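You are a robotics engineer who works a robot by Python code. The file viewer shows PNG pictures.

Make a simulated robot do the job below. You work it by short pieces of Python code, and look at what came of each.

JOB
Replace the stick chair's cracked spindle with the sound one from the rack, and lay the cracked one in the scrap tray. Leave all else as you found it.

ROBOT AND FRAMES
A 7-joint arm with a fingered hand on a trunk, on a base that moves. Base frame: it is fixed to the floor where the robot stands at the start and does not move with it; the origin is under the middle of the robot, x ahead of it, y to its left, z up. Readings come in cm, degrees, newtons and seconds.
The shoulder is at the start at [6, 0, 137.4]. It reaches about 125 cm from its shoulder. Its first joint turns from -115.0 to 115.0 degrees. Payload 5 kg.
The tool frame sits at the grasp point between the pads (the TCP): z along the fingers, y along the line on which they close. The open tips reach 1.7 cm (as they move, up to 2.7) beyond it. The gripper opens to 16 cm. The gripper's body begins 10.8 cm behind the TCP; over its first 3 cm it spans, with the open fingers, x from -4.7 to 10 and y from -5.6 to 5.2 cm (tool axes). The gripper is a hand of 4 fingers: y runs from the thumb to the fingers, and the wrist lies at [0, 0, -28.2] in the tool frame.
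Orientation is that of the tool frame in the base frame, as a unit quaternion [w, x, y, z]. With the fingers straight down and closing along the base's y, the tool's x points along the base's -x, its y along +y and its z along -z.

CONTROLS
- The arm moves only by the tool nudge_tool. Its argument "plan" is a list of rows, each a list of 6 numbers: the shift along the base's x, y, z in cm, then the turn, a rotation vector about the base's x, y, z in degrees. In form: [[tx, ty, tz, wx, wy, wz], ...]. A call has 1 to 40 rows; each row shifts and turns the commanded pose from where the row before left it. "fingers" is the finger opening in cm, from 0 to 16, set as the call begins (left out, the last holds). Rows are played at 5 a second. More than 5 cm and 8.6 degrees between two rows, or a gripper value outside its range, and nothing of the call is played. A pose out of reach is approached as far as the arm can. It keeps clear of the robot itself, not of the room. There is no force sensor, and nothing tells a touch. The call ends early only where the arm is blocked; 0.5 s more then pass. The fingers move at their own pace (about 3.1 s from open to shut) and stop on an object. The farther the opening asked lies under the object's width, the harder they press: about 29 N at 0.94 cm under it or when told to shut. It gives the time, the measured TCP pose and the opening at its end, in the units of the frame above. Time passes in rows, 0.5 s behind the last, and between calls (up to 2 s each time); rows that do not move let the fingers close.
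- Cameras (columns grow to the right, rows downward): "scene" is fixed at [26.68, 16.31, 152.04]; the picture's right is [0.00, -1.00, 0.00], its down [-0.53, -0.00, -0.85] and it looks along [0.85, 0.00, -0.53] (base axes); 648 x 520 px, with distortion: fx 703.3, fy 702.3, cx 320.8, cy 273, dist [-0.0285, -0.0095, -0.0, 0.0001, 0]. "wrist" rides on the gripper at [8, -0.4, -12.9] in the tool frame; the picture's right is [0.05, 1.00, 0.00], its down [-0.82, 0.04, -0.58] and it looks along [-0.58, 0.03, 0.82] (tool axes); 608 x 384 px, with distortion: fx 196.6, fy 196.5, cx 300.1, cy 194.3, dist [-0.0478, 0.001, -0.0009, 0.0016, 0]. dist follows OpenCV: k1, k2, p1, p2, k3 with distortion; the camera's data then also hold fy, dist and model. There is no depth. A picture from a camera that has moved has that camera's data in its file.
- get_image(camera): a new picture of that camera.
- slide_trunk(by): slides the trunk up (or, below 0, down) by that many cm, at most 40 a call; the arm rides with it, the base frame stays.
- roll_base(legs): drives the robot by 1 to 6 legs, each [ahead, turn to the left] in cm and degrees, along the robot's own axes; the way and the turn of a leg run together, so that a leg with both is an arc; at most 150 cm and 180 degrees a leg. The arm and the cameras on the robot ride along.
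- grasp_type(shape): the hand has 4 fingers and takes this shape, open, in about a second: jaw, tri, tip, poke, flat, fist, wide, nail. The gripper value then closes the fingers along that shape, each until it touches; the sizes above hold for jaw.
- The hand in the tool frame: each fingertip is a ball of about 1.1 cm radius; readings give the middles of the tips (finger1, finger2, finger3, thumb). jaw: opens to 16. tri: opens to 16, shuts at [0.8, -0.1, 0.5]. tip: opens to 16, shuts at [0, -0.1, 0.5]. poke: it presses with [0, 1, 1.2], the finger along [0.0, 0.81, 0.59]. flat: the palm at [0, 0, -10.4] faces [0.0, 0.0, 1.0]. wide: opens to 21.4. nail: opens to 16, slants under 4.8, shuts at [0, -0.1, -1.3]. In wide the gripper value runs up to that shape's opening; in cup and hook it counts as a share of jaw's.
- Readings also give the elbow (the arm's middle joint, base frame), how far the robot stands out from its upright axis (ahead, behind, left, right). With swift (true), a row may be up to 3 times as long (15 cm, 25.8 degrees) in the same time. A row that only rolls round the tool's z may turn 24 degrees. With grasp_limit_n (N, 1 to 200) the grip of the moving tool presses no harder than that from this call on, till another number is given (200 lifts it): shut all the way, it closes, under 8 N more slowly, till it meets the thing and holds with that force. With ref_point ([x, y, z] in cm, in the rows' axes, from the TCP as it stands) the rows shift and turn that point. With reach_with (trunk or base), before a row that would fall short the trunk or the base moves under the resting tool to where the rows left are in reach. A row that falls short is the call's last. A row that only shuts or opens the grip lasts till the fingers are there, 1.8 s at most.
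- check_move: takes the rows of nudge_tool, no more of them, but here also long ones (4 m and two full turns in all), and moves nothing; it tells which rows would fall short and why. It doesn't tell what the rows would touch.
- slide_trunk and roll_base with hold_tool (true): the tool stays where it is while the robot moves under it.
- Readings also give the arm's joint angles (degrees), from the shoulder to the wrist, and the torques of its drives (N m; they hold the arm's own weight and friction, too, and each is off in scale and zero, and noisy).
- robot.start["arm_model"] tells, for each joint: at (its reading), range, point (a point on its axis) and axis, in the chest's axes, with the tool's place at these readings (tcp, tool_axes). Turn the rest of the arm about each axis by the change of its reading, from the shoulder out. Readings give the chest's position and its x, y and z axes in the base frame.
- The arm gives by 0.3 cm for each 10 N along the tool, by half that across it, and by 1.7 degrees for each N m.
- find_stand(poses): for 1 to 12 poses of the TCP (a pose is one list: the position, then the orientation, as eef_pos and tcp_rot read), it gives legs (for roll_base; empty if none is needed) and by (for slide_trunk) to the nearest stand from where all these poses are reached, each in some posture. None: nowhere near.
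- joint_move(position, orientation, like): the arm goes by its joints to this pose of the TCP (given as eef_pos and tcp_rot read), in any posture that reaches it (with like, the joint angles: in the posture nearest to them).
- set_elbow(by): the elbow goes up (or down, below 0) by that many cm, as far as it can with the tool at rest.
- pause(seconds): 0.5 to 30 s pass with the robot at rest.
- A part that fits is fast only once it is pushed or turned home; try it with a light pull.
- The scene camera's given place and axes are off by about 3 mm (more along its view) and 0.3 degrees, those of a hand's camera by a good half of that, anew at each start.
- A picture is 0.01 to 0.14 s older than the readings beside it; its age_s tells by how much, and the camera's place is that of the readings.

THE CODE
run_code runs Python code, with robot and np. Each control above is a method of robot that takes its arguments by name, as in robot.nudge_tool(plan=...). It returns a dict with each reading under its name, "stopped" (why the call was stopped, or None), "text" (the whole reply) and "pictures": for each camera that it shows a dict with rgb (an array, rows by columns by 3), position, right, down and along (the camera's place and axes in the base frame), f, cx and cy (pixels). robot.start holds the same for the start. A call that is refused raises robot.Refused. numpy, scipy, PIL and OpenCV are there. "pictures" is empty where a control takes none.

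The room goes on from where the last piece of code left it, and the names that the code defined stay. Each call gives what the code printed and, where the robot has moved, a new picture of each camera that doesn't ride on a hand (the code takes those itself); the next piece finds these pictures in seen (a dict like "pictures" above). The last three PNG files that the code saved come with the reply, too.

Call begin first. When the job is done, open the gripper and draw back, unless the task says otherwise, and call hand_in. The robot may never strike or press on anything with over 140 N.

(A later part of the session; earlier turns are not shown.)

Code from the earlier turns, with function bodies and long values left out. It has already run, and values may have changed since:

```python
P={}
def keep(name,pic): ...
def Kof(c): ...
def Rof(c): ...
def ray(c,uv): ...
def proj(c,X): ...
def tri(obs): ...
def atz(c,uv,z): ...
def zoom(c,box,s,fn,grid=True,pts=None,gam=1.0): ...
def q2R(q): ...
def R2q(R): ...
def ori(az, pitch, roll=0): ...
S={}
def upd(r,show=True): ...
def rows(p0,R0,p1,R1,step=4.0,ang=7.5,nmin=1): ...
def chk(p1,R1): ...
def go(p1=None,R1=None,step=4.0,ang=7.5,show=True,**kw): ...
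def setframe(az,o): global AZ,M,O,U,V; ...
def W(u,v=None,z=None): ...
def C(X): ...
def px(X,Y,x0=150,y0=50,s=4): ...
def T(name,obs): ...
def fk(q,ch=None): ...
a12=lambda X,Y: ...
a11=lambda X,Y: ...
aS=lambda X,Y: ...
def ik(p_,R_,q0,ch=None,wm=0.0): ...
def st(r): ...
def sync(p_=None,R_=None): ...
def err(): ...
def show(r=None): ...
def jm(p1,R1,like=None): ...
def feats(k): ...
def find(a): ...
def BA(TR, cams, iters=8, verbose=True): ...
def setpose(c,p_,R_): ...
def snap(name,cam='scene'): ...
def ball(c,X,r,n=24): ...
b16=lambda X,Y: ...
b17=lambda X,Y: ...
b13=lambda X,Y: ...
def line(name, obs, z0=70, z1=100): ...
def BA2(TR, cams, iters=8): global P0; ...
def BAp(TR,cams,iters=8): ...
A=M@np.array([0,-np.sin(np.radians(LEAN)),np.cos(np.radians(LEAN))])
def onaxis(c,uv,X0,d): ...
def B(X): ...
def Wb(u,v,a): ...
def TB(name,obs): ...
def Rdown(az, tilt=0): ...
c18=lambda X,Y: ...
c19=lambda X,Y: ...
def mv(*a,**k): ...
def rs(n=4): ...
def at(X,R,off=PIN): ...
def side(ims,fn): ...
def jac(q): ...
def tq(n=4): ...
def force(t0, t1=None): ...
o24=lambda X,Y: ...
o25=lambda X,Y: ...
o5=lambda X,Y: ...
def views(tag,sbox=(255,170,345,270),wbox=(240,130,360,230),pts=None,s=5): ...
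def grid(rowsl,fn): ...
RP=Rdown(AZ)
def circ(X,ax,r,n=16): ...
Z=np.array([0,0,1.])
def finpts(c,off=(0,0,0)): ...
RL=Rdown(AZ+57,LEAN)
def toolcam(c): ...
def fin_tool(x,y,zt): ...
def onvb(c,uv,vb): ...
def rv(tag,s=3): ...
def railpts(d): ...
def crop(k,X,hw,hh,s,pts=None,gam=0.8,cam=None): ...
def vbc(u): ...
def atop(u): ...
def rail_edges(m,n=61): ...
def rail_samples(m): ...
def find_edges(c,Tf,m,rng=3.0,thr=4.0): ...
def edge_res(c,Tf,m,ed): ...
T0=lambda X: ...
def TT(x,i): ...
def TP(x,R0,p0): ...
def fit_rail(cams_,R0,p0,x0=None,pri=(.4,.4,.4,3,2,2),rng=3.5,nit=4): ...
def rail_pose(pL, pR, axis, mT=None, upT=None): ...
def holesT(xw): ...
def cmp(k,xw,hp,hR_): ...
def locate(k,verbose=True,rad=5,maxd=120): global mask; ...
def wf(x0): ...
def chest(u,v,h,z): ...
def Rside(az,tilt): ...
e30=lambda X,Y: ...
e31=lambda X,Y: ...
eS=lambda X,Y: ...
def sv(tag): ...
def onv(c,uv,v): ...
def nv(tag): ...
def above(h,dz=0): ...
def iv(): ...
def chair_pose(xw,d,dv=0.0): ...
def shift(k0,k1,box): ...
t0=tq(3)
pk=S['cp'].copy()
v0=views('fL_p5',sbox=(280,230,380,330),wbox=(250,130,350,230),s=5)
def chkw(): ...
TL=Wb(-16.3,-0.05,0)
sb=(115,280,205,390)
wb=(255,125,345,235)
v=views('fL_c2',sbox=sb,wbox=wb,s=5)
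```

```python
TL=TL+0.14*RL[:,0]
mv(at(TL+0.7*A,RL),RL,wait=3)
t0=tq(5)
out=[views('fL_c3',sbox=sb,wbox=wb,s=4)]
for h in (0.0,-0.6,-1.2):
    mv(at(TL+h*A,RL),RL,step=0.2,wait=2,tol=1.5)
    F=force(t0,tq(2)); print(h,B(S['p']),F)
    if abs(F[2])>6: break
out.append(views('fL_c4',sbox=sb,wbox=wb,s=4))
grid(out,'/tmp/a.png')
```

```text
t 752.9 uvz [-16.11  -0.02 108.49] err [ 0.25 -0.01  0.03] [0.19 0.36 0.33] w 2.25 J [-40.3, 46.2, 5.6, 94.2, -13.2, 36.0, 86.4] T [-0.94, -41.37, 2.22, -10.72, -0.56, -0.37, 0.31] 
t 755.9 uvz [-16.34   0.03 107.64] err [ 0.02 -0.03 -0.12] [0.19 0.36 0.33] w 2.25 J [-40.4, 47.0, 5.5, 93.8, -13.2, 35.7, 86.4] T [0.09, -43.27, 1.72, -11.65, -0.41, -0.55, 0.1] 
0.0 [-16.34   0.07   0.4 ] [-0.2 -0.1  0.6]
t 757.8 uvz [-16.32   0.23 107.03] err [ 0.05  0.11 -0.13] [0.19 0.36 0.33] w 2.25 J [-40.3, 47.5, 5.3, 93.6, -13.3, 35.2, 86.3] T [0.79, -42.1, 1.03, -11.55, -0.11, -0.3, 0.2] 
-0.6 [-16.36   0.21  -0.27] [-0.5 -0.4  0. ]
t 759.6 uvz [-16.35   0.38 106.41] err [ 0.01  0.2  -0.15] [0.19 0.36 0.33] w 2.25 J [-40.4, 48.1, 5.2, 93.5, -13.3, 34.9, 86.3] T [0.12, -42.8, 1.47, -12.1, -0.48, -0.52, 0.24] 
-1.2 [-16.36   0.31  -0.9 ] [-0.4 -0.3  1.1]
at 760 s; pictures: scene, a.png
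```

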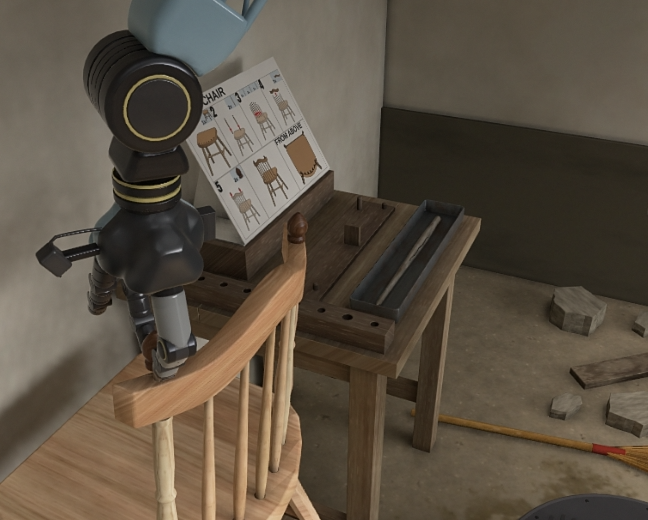

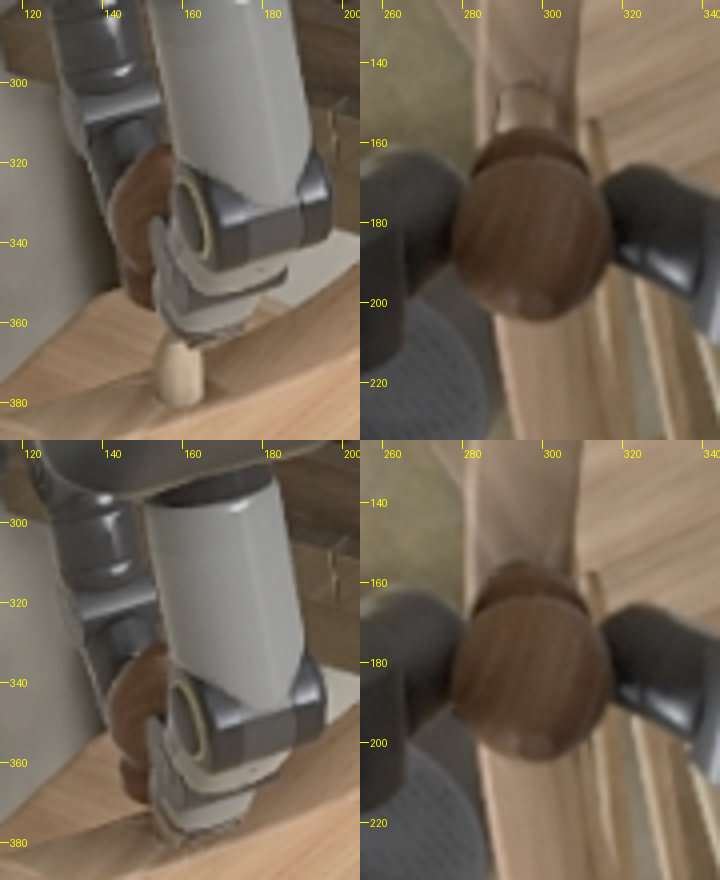

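```python
print((RL[:,1]@M).round(2))
TL=TL-0.22*RL[:,1]
mv(at(TL-1.2*A,RL),RL,wait=3,tol=1.5); print(B(S['p']))
out=[views('fL_c5',sbox=sb,wbox=wb,s=4)]
for h in (-1.7,-2.2,-2.6,-3.0):
    mv(at(TL+h*A,RL),RL,step=0.2,wait=2,tol=1.5)
    F=force(t0,tq(2)); print(h,B(S['p']),F)
    if abs(F[2])>6: break
out.append(views('fL_c6',sbox=sb,wbox=wb,s=4))
out.append([zoom('s_fL0',sb,4,None,gam=.7),zoom('w_fL0',wb,4,None,gam=.7)])
grid([out[0]+out[1],out[2]+[zoom('s_fL_held',sb,4,None,gam=.7),zoom('w_fL_held',wb,4,None,gam=.7)]],'/tmp/a.png')
print(B(P['w_fL0']['tp']))
```

```text
[0.54 0.83 0.08]
t 761.0 uvz [-16.5    0.18 106.33] err [-0.02  0.18 -0.22] [0.19 0.36 0.33] w 2.25 J [-40.6, 48.1, 5.2, 93.5, -13.3, 34.8, 86.5] T [0.11, -42.49, 1.9, -10.56, -0.33, -0.45, 0.21] 
[-16.5    0.09  -0.93]
t 762.1 uvz [-16.42   0.13 105.93] err [ 0.06  0.08 -0.12] [0.19 0.36 0.33] w 2.25 J [-40.7, 48.5, 5.1, 93.5, -13.3, 34.4, 86.6] T [-0.29, -42.5, 1.45, -11.8, -0.4, -0.48, 0.27] 
-1.7 [-16.42  -0.    -1.31] [-0.1 -0.5  2.9]
t 763.8 uvz [-16.39   0.06 105.43] err [ 0.09 -0.03 -0.12] [0.19 0.36 0.33] w 2.25 J [-40.1, 49.0, 5.9, 93.5, -14.6, 34.1, 87.6] T [-0.27, -42.22, 2.39, -11.23, -0.43, -0.41, 0.06] 
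-2.2 [-16.39  -0.14  -1.82] [ 0.  -0.4  2.1]
t 765.5 uvz [-16.39   0.26 105.06] err [ 0.1   0.13 -0.09] [0.19 0.36 0.33] w 2.32 J [-40.1, 49.4, 5.9, 93.2, -14.6, 33.9, 87.5] T [0.41, -43.12, 0.79, -11.37, -0.44, -0.5, 0.3] 
-2.6 [-16.38   0.04  -2.2 ] [ 0.1 -0.4  0.5]
t 767.2 uvz [-16.41   0.35 104.7 ] err [ 0.07  0.18 -0.05] [0.19 0.36 0.33] w 2.35 J [-40.1, 49.6, 5.8, 93.2, -14.6, 33.7, 87.5] T [0.04, -41.88, 2.61, -10.65, -0.47, -0.61, 0.27] 
-3.0 [-16.41   0.1   -2.57] [ 0.2 -0.1  0. ]
[-16.51   0.05  -2.81]
at 768 s; pictures: scene, a.png
```

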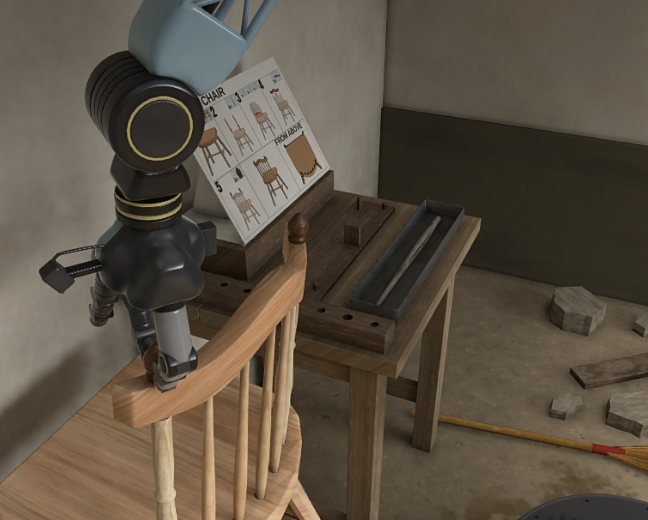

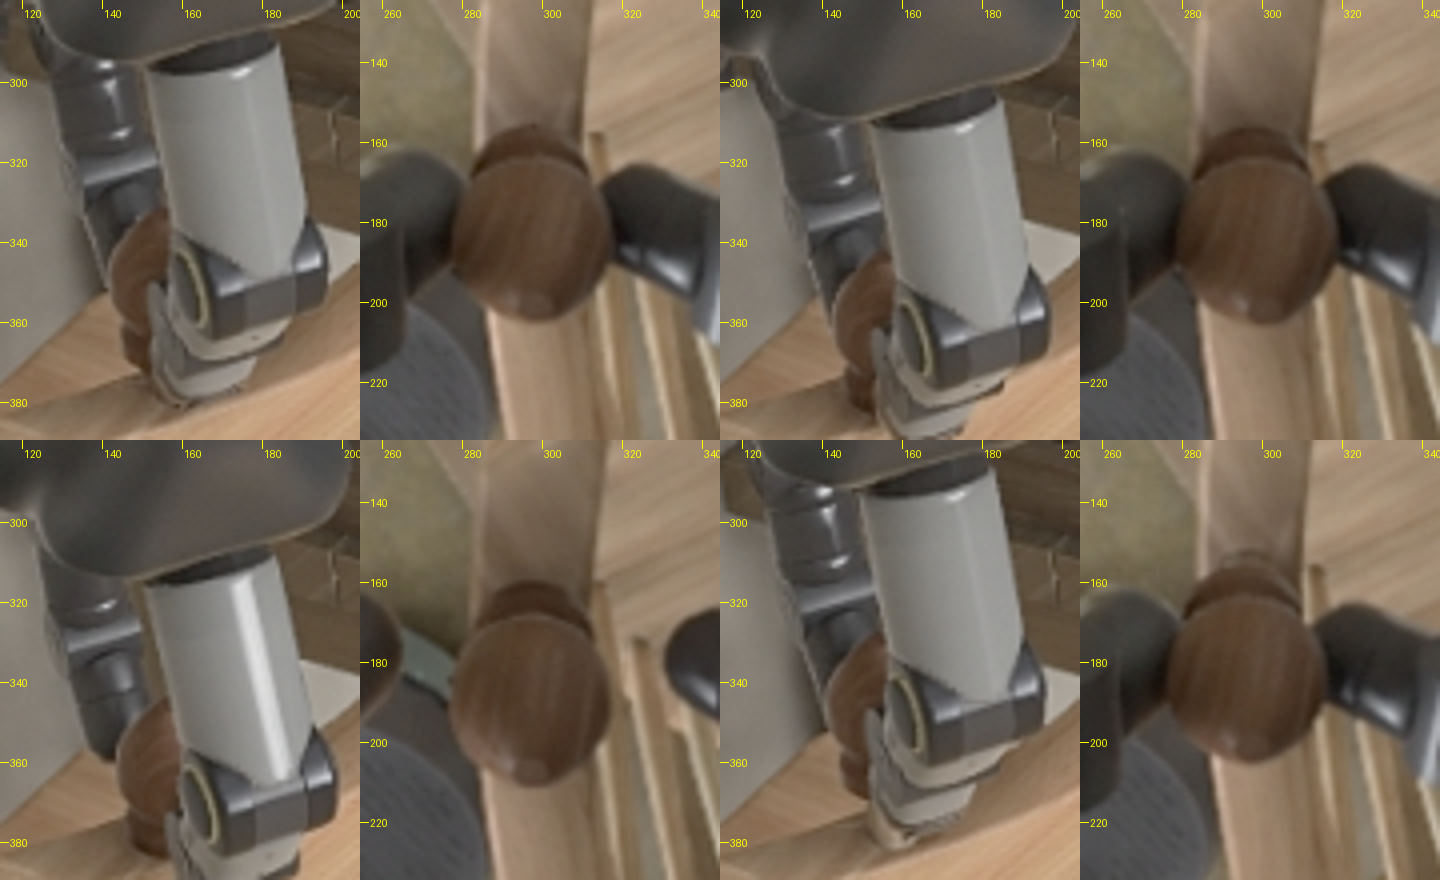

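```python
for h in (-3.3,-3.55):
    mv(at(TL+h*A,RL),RL,step=0.15,wait=2,tol=1.5)
    F=force(t0,tq(3)); print(h,B(S['p']),F,S['r']['width'])
    if F[2]<-6: break
out=[views('fL_c7',sbox=sb,wbox=wb,s=4)]
mv(fingers=0,grasp_limit_n=22,wait=6,tol=1.5)
while h>-4.7:
    h-=0.2
    mv(at(TL+h*A,RL),RL,step=0.1,wait=2,tol=1.5,quiet=True)
    F=force(t0,tq(3)); print(round(h,2),B(S['p']),F,S['r']['width'])
    if F[2]<-15: break
out.append(views('fL_c8',sbox=sb,wbox=wb,s=4))
grid(out,'/tmp/a.png')
```

```text
t 769.0 uvz [-16.37   0.26 104.67] err [0.11 0.06 0.21] [-0.06  0.05  0.16] w 2.44 J [-40.3, 49.8, 5.6, 93.0, -14.6, 34.0, 87.6] T [-0.12, -39.07, 0.82, -9.56, -0.37, -0.5, 0.23] 
-3.3 [-16.37   0.01  -2.59] [-0.1 -0.  -4.6] 2.44
t 770.8 uvz [-16.54   0.35 104.48] err [-0.06  0.12  0.27] [-0.06  0.05  0.16] w 2.48 J [-40.3, 50.1, 5.6, 92.7, -14.6, 34.0, 87.6] T [-0.45, -35.49, 0.95, -9.0, -0.39, -0.62, 0.18] 
-3.55 [-16.54   0.07  -2.79] [-0.1 -0.1 -6.3] 2.48
t 773.3 uvz [-16.54   0.35 104.46] err [-0.05  0.12  0.25] [-0.06  0.05  0.16] w 2.44 J [-40.3, 50.1, 5.6, 92.7, -14.6, 34.0, 87.5] T [1.37, -37.24, 1.79, -8.57, -0.2, -0.5, 0.19] 
-3.75 [-16.5    0.07  -2.83] [ -0.    0.5 -10. ] 2.43
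-3.95 [-16.45   0.03  -3.  ] [  0.3   0.9 -13.6] 2.51
-4.15 [-16.47   0.14  -3.  ] [  0.2   0.8 -15.7] 2.51
at 779 s; pictures: scene, a.png
```

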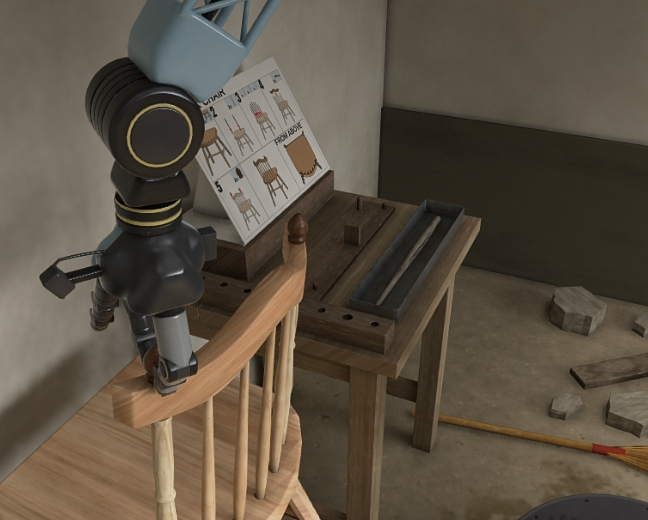

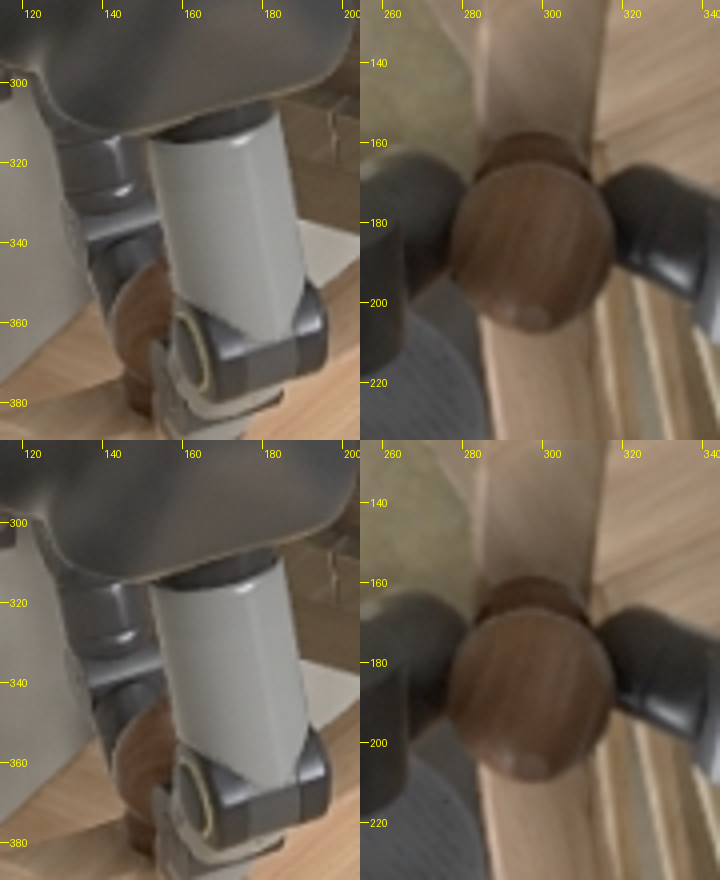

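```python
mv(at(TL-4.3*A,RL),RL,step=0.1,wait=3,tol=1.5,quiet=True); print(B(S['p']),force(t0,tq(3)),S['r']['width'])
mv(at(TL-3.4*A,RL),RL,step=0.15,wait=2,tol=1.5,quiet=True); print(B(S['p']),force(t0,tq(3)),S['r']['width'])
mv(fingers=0,grasp_limit_n=8,wait=3,tol=1.5,quiet=True)
out=[views('fL_c9',sbox=sb,wbox=wb,s=4)]
h=-3.4
while h<-2.5:
    h+=0.12
    mv(at(TL+h*A,RL),RL,step=0.1,wait=2,tol=1.5,quiet=True)
    F=force(t0,tq(4)); print(round(h,2),B(S['p']),F,S['r']['width'])
    if F[2]>2.8: break
out.append(views('fL_c10',sbox=sb,wbox=wb,s=4))
grid(out,'/tmp/a.png')
print(shift('s_fL_c9','s_fL_c10',(141,355,152,386)),shift('w_fL_c9','w_fL_c10',(283,162,312,208)))
```

```text
[-16.45   0.02  -3.59] [-0.1  0.3 -6.8] 2.3
[-16.4    0.07  -3.19] [-0.3 -0.8  5.5] 2.12
-3.28 [-16.5   -0.03  -3.02] [ 0.  -0.8  4.9] 1.85
(array([ 0.34, -0.1 ]), 0.984) (array([ 1.19, -0.62]), 0.969)
at 787 s; pictures: scene, a.png
```

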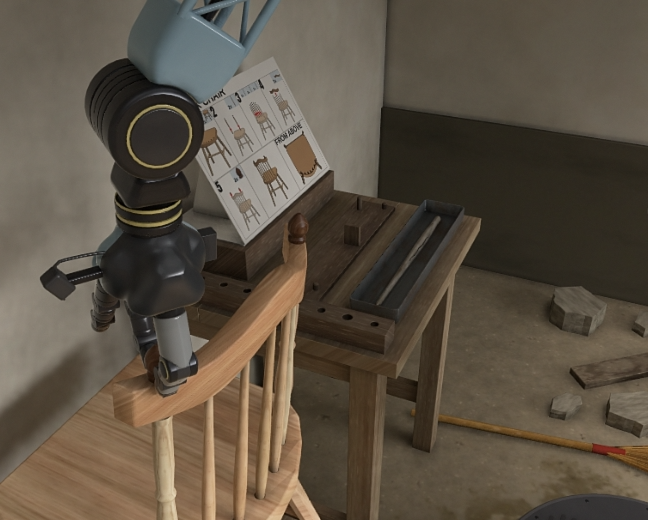

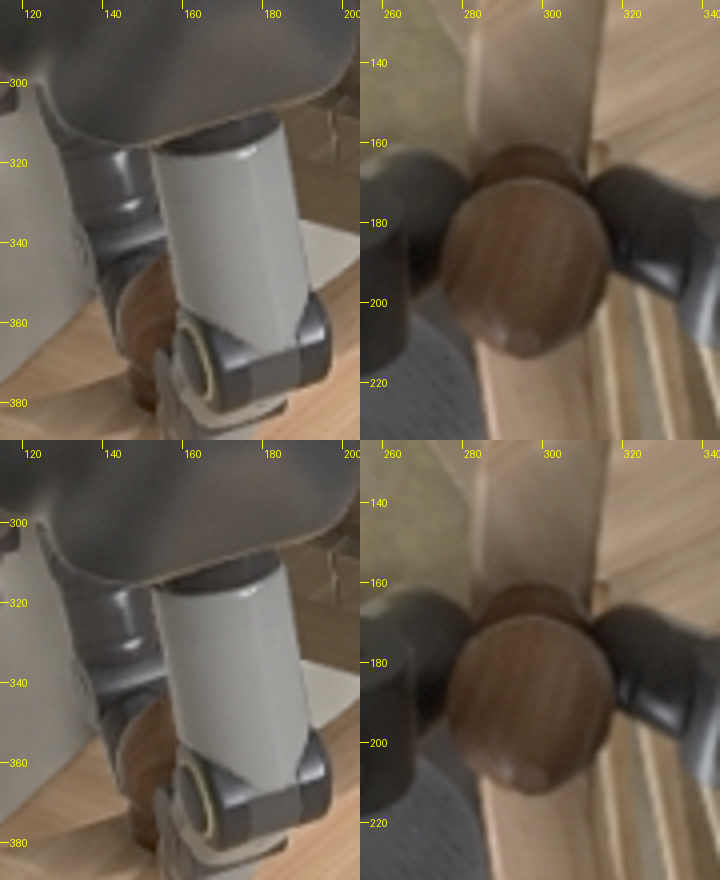

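```python
mv(at(TL-3.6*A,RL),RL,step=0.12,wait=2,tol=1.5,quiet=True)
mv(fingers=0,grasp_limit_n=22,wait=5,tol=1.5,quiet=True)
h=-3.6
while h>-5.0:
    h-=0.2
    mv(at(TL+h*A,RL),RL,step=0.1,wait=2,tol=1.5,quiet=True)
    F=force(t0,tq(3)); print(round(h,2),B(S['p']),F,S['r']['width'])
    if F[2]<-17: break
out=[views('fL_c11',sbox=sb,wbox=wb,s=4)]
mv(at(TL+(h+0.6)*A,RL),RL,step=0.15,wait=2,tol=1.5,quiet=True); print(B(S['p']),force(t0,tq(3)))
mv(fingers=5,wait=8,tol=1.5)
out.append(views('fL_c12',sbox=sb,wbox=wb,s=4))
mv(at(TL+9*A,RL),RL,step=1.0,wait=2)
out.append(views('fL_c13',sbox=sb,wbox=wb,s=4))
grid([out[0]+out[1],out[2]+[zoom('s_fL0',sb,4,None,gam=.7),zoom('w_fL0',wb,4,None,gam=.7)]],'/tmp/a.png')
```

```text
-3.8 [-16.4    0.04  -3.41] [-0.1 -0.3  1.1] 1.84
-4.0 [-16.61  -0.    -3.42] [-0.1  0.2 -2.8] 1.87
-4.2 [-16.57   0.13  -3.48] [-0.5  0.  -6.9] 1.9
-4.4 [-16.54   0.11  -3.52] [ 0.   0.7 -9.8] 1.94
-4.6 [-16.65   0.05  -3.42] [ -0.    0.8 -14.6] 1.99
-4.8 [-16.52   0.23  -3.61] [ -0.6   0.9 -16.3] 2.06
-5.0 [-16.54   0.22  -3.78] [ -0.2   1.  -18.7] 2.13
[-16.46   0.1   -3.66] [-0.4  0.4 -7. ]
t 807.9 uvz [-16.64   0.44 103.17] err [-0.16  0.13 -0.19] [-0.18  0.06  0.06] w 5.13 J [-40.6, 51.2, 5.2, 92.3, -14.3, 33.3, 87.3] T [-0.08, -42.74, 2.86, -11.48, -0.27, -0.44, 0.23] 
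t 811.2 uvz [-16.56  -1.03 116.57] err [-0.08 -0.01 -0.13] [-0.06  0.04  0.31] w 5.1 J [-39.7, 39.8, 7.5, 94.1, -12.7, 43.0, 86.2] T [-0.63, -39.09, 1.14, -11.95, -0.23, -0.5, 0.23]
at 811 s; pictures: scene, a.png
```

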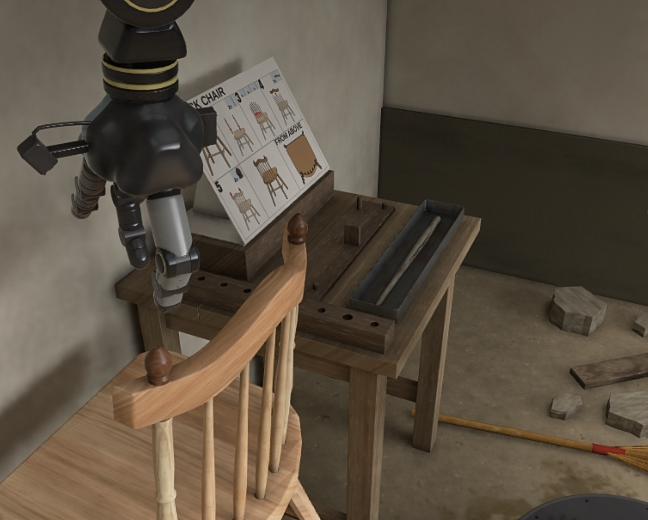

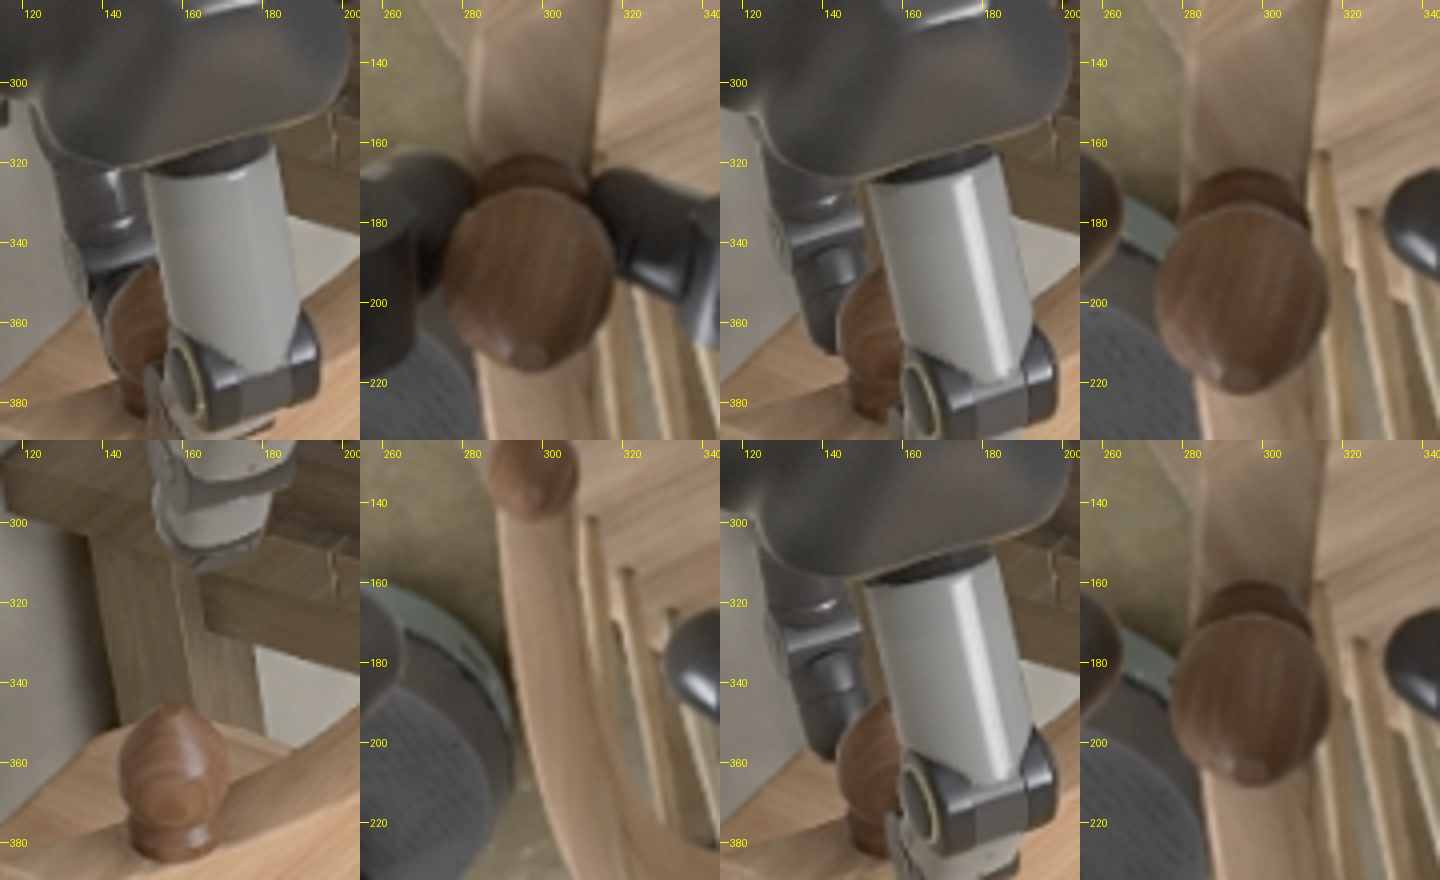

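```python
mv(W(-16.5,-6,126),RL,step=3,wait=2)
snap('s_end')
for nm_,bx in dict(finL=(141,343,174,388),finR=(285,211,309,245),railL=(110,385,200,430),railM=(215,290,295,360),railR=(280,243,310,290),post=(150,435,180,515),sp1=(198,410,220,515),sp2=(232,375,255,510),sp3=(255,345,280,495),seat=(230,470,320,518),tray=(345,195,470,320),rack=(300,300,400,355),card=(170,90,330,240),table=(380,340,480,460)).items():
    try: print(nm_,shift('s0','s_end',bx))
    except Exception as e: print(nm_,'fail')
bx=(100,190,480,520)
side([zoom('s0',bx,2.2,None,gam=.7),zoom('s_end',bx,2.2,None,gam=.7)],'/tmp/a.png')
bx=(105,335,205,440);bx2=(265,200,325,305)
side([zoom('s0',bx,5,None,gam=.7),zoom('s_end',bx,5,None,gam=.7),zoom('s0',bx2,5,None,gam=.7),zoom('s_end',bx2,5,None,gam=.7)],'/tmp/b.png')
```

```text
t 812.8 uvz [-16.63  -6.01 126.12] err [-0.13 -0.01  0.12] [-0.06  0.04  0.31] w 5.1 J [-41.8, 30.2, 8.3, 97.3, -10.9, 49.5, 87.6] T [-1.91, -35.35, 2.17, -13.44, -0.44, -0.36, 0.31] 
finL (array([0.72, 0.25]), 0.966)
finR (array([0.86, 0.31]), 0.965)
railL (array([0.27, 0.44]), 0.952)
railM (array([0.34, 1.37]), 0.976)
railR (array([0.68, 0.85]), 0.984)
post (array([0.17, 0.06]), 0.978)
sp1 (array([-0.06,  0.06]), 0.959)
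sp2 (array([-0.61, -1.69]), 0.535)
sp3 (array([0.23, 0.47]), 0.971)
seat (array([-0.11,  0.17]), 0.92)
tray (array([-0.08, -0.2 ]), 0.892)
rack (array([0.02, 0.17]), 0.937)
card (array([0.08, 0.06]), 0.77)
table (array([-0.03,  0.13]), 0.914)
at 813 s; pictures: scene, a.png, b.png
```

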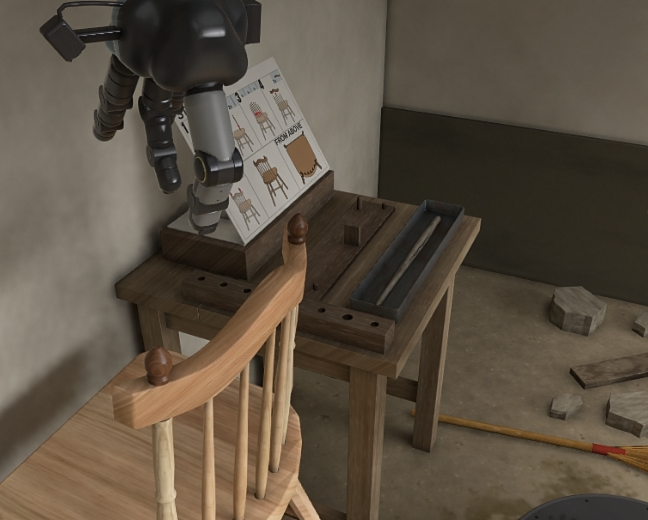

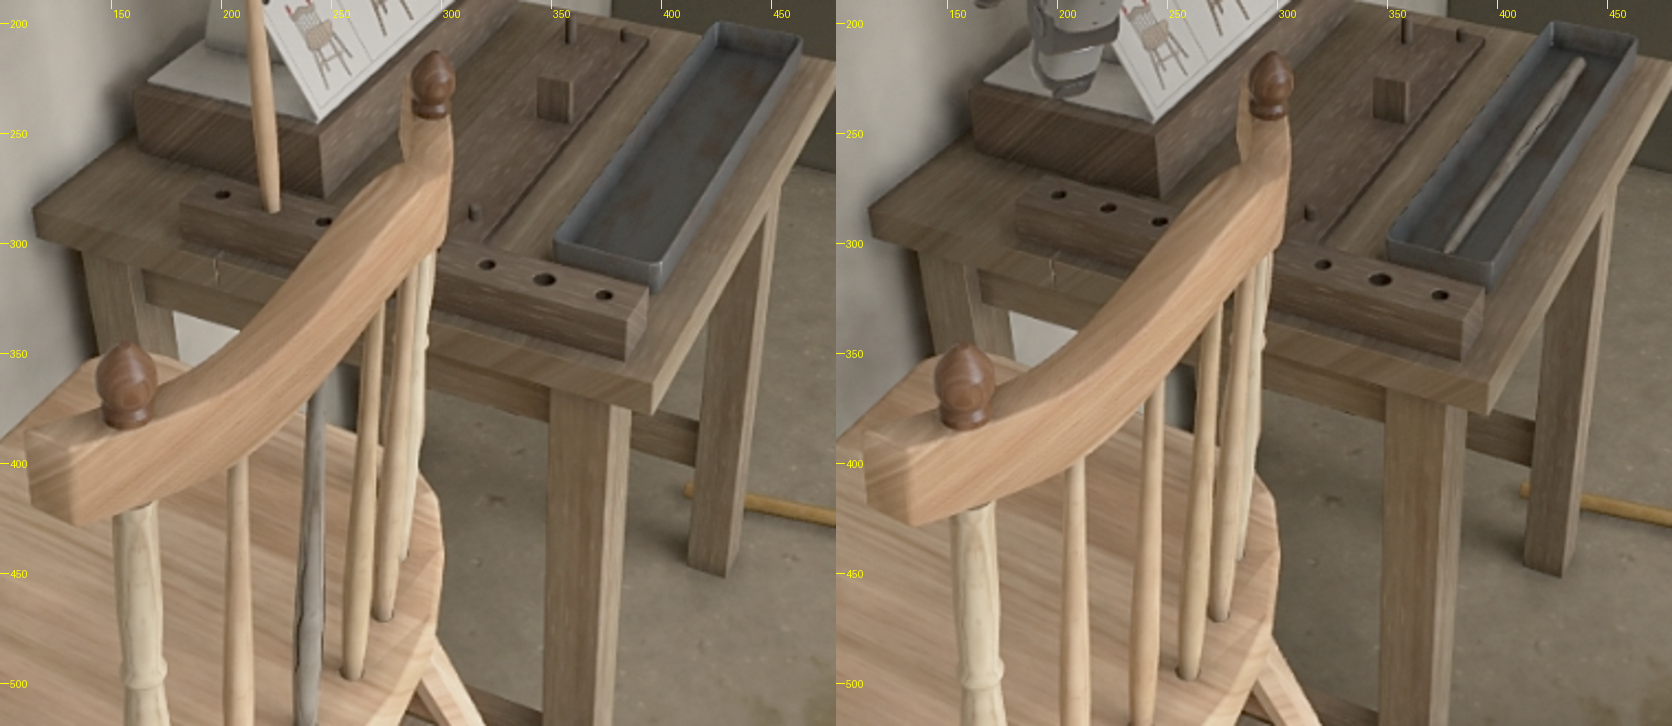

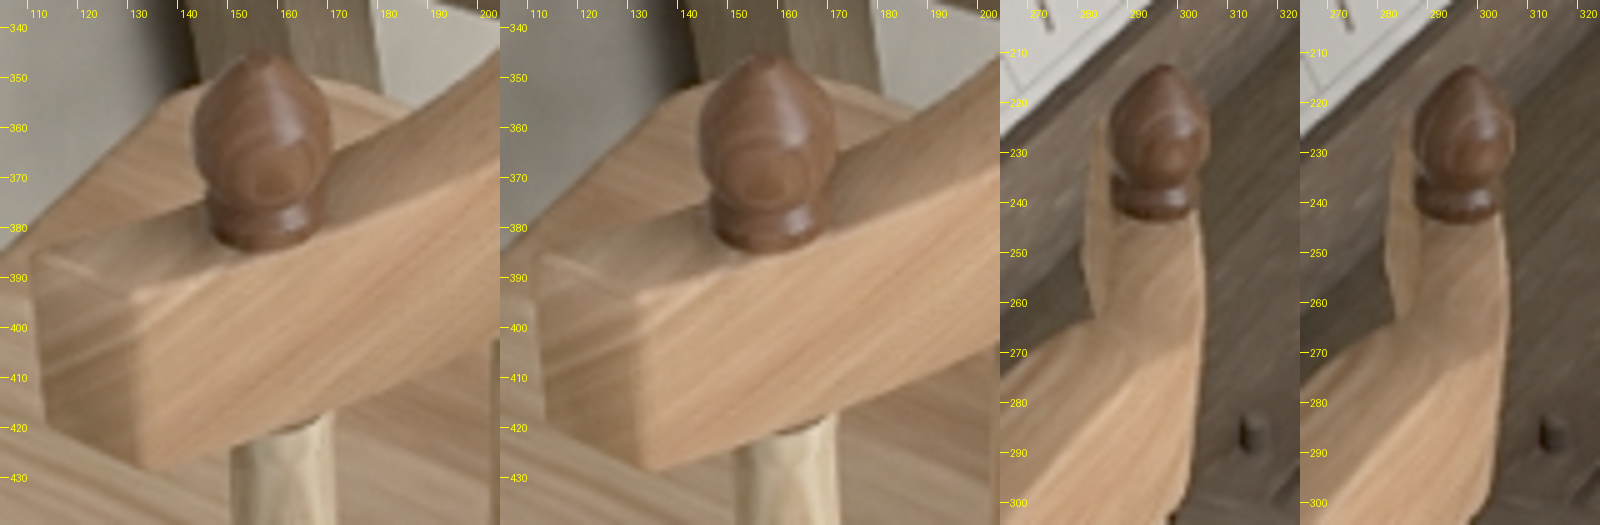

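```python
mv(W(-8,-16,128),RL,step=3,wait=8,fingers=10)
snap('w_end','wrist'); snap('s_end2')
zoom('w_end',(0,0,608,384),2.5,'/tmp/a.png',gam=.7)
print(S['r']['text'])
```

```text
t 815.5 uvz [ -8.23 -16.   127.81] err [-0.23 -0.   -0.19] [-0.18  0.05  0.16] w 9.57 J [-41.9, 16.7, 8.7, 116.5, -9.7, 43.7, 89.0] T [-0.04, -25.88, 2.1, -12.38, -0.35, -0.44, 0.17] 
clock: 815.5
eef_pos: [84.83, 15.37, 127.81]
tcp_rot: [-0.004, 0.481, 0.875, 0.048]
width: 9.57
shape: tip
fingertips: [[3.04, 12.21, -1.26], [0.04, 5.94, 0.61], [-3.04, 12.51, -1.52], [0.01, -6.21, 0.45]]
joint angles: [-41.9, 16.7, 8.7, 116.5, -9.7, 43.7, 89.0]
joint torques: [-0.04, -25.88, 2.1, -12.38, -0.35, -0.44, 0.17]
elbow: [100.14, -19.94, 184.45]
joints allow a turn about the tool's z of: [90.0, -310.0]
trunk travel left (down, up): [-73.1, 25.9]
robot x, y, heading: [103.46, -42.84, 64.2]
stands out: [58.1, 31.0, 51.7, 35.0]
chest position: [103.42, -42.84, 137.53]
chest axes: [[0.4333, 0.9012, -0.0001], [-0.9012, 0.4333, -0.0002], [-0.0002, 0.0002, 1.0]]
at 816 s; pictures: scene, a.png
```

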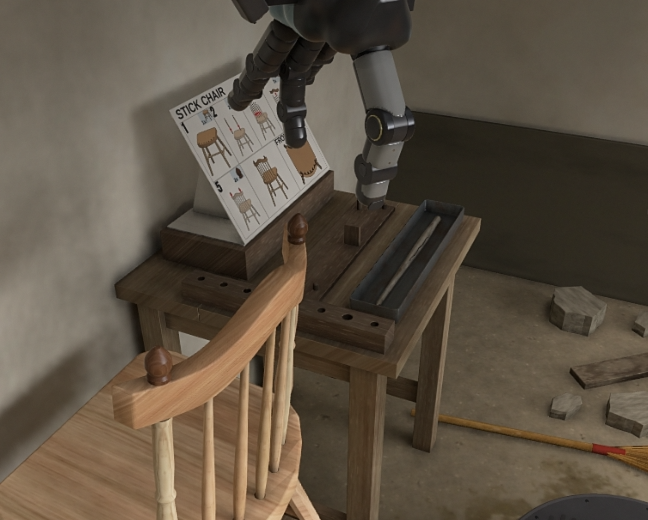

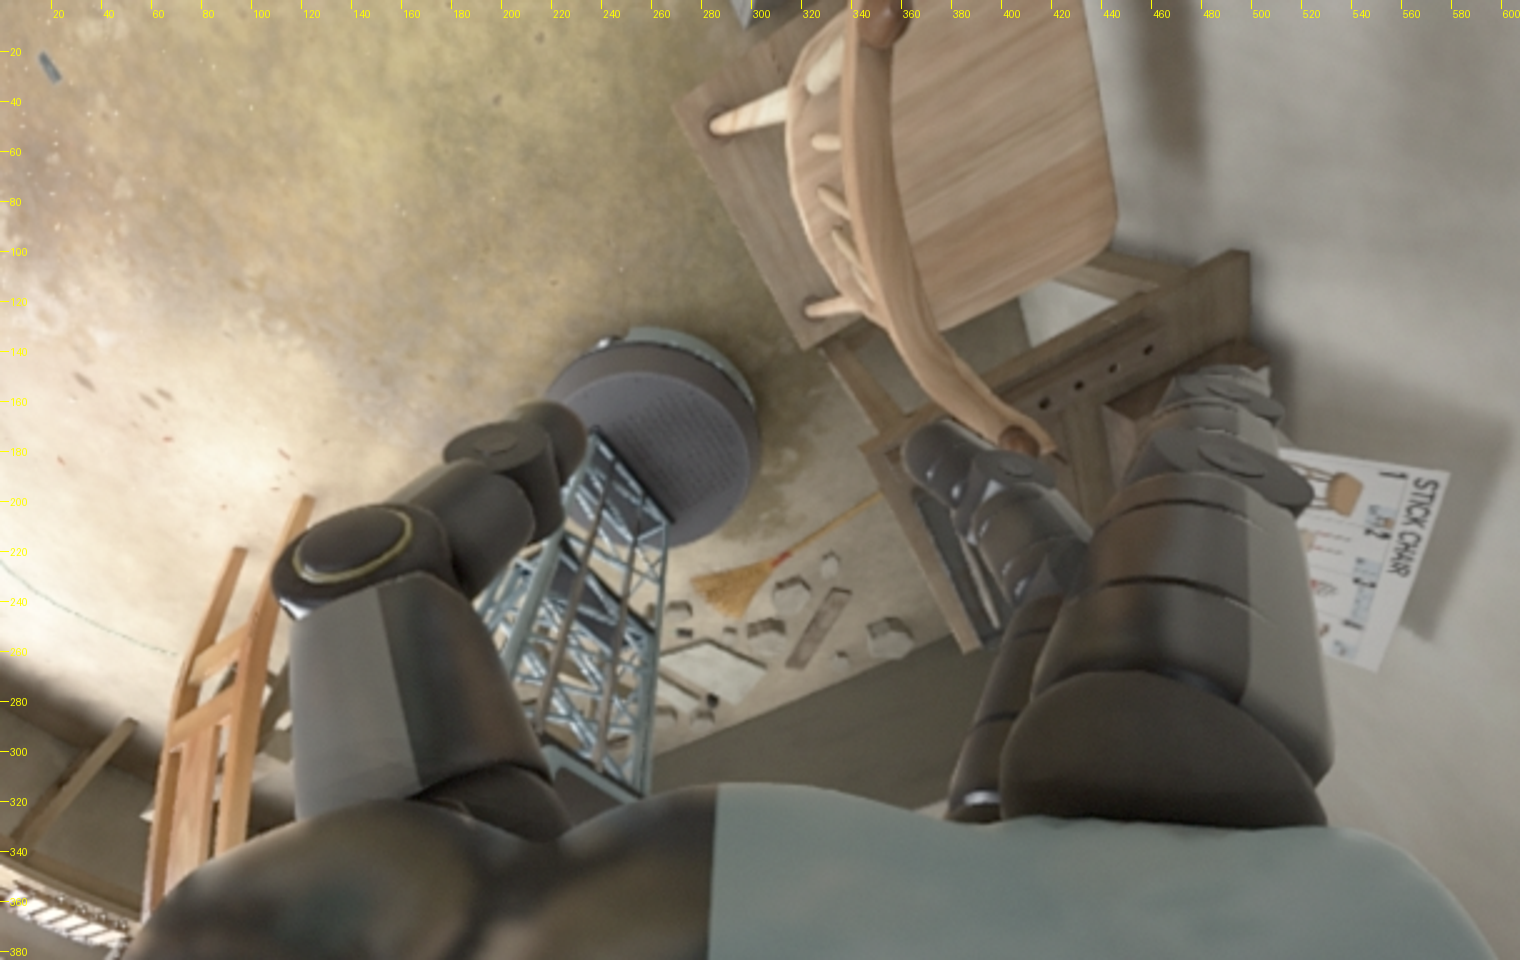

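Request:
hand_in()

```text
Handed in.
```

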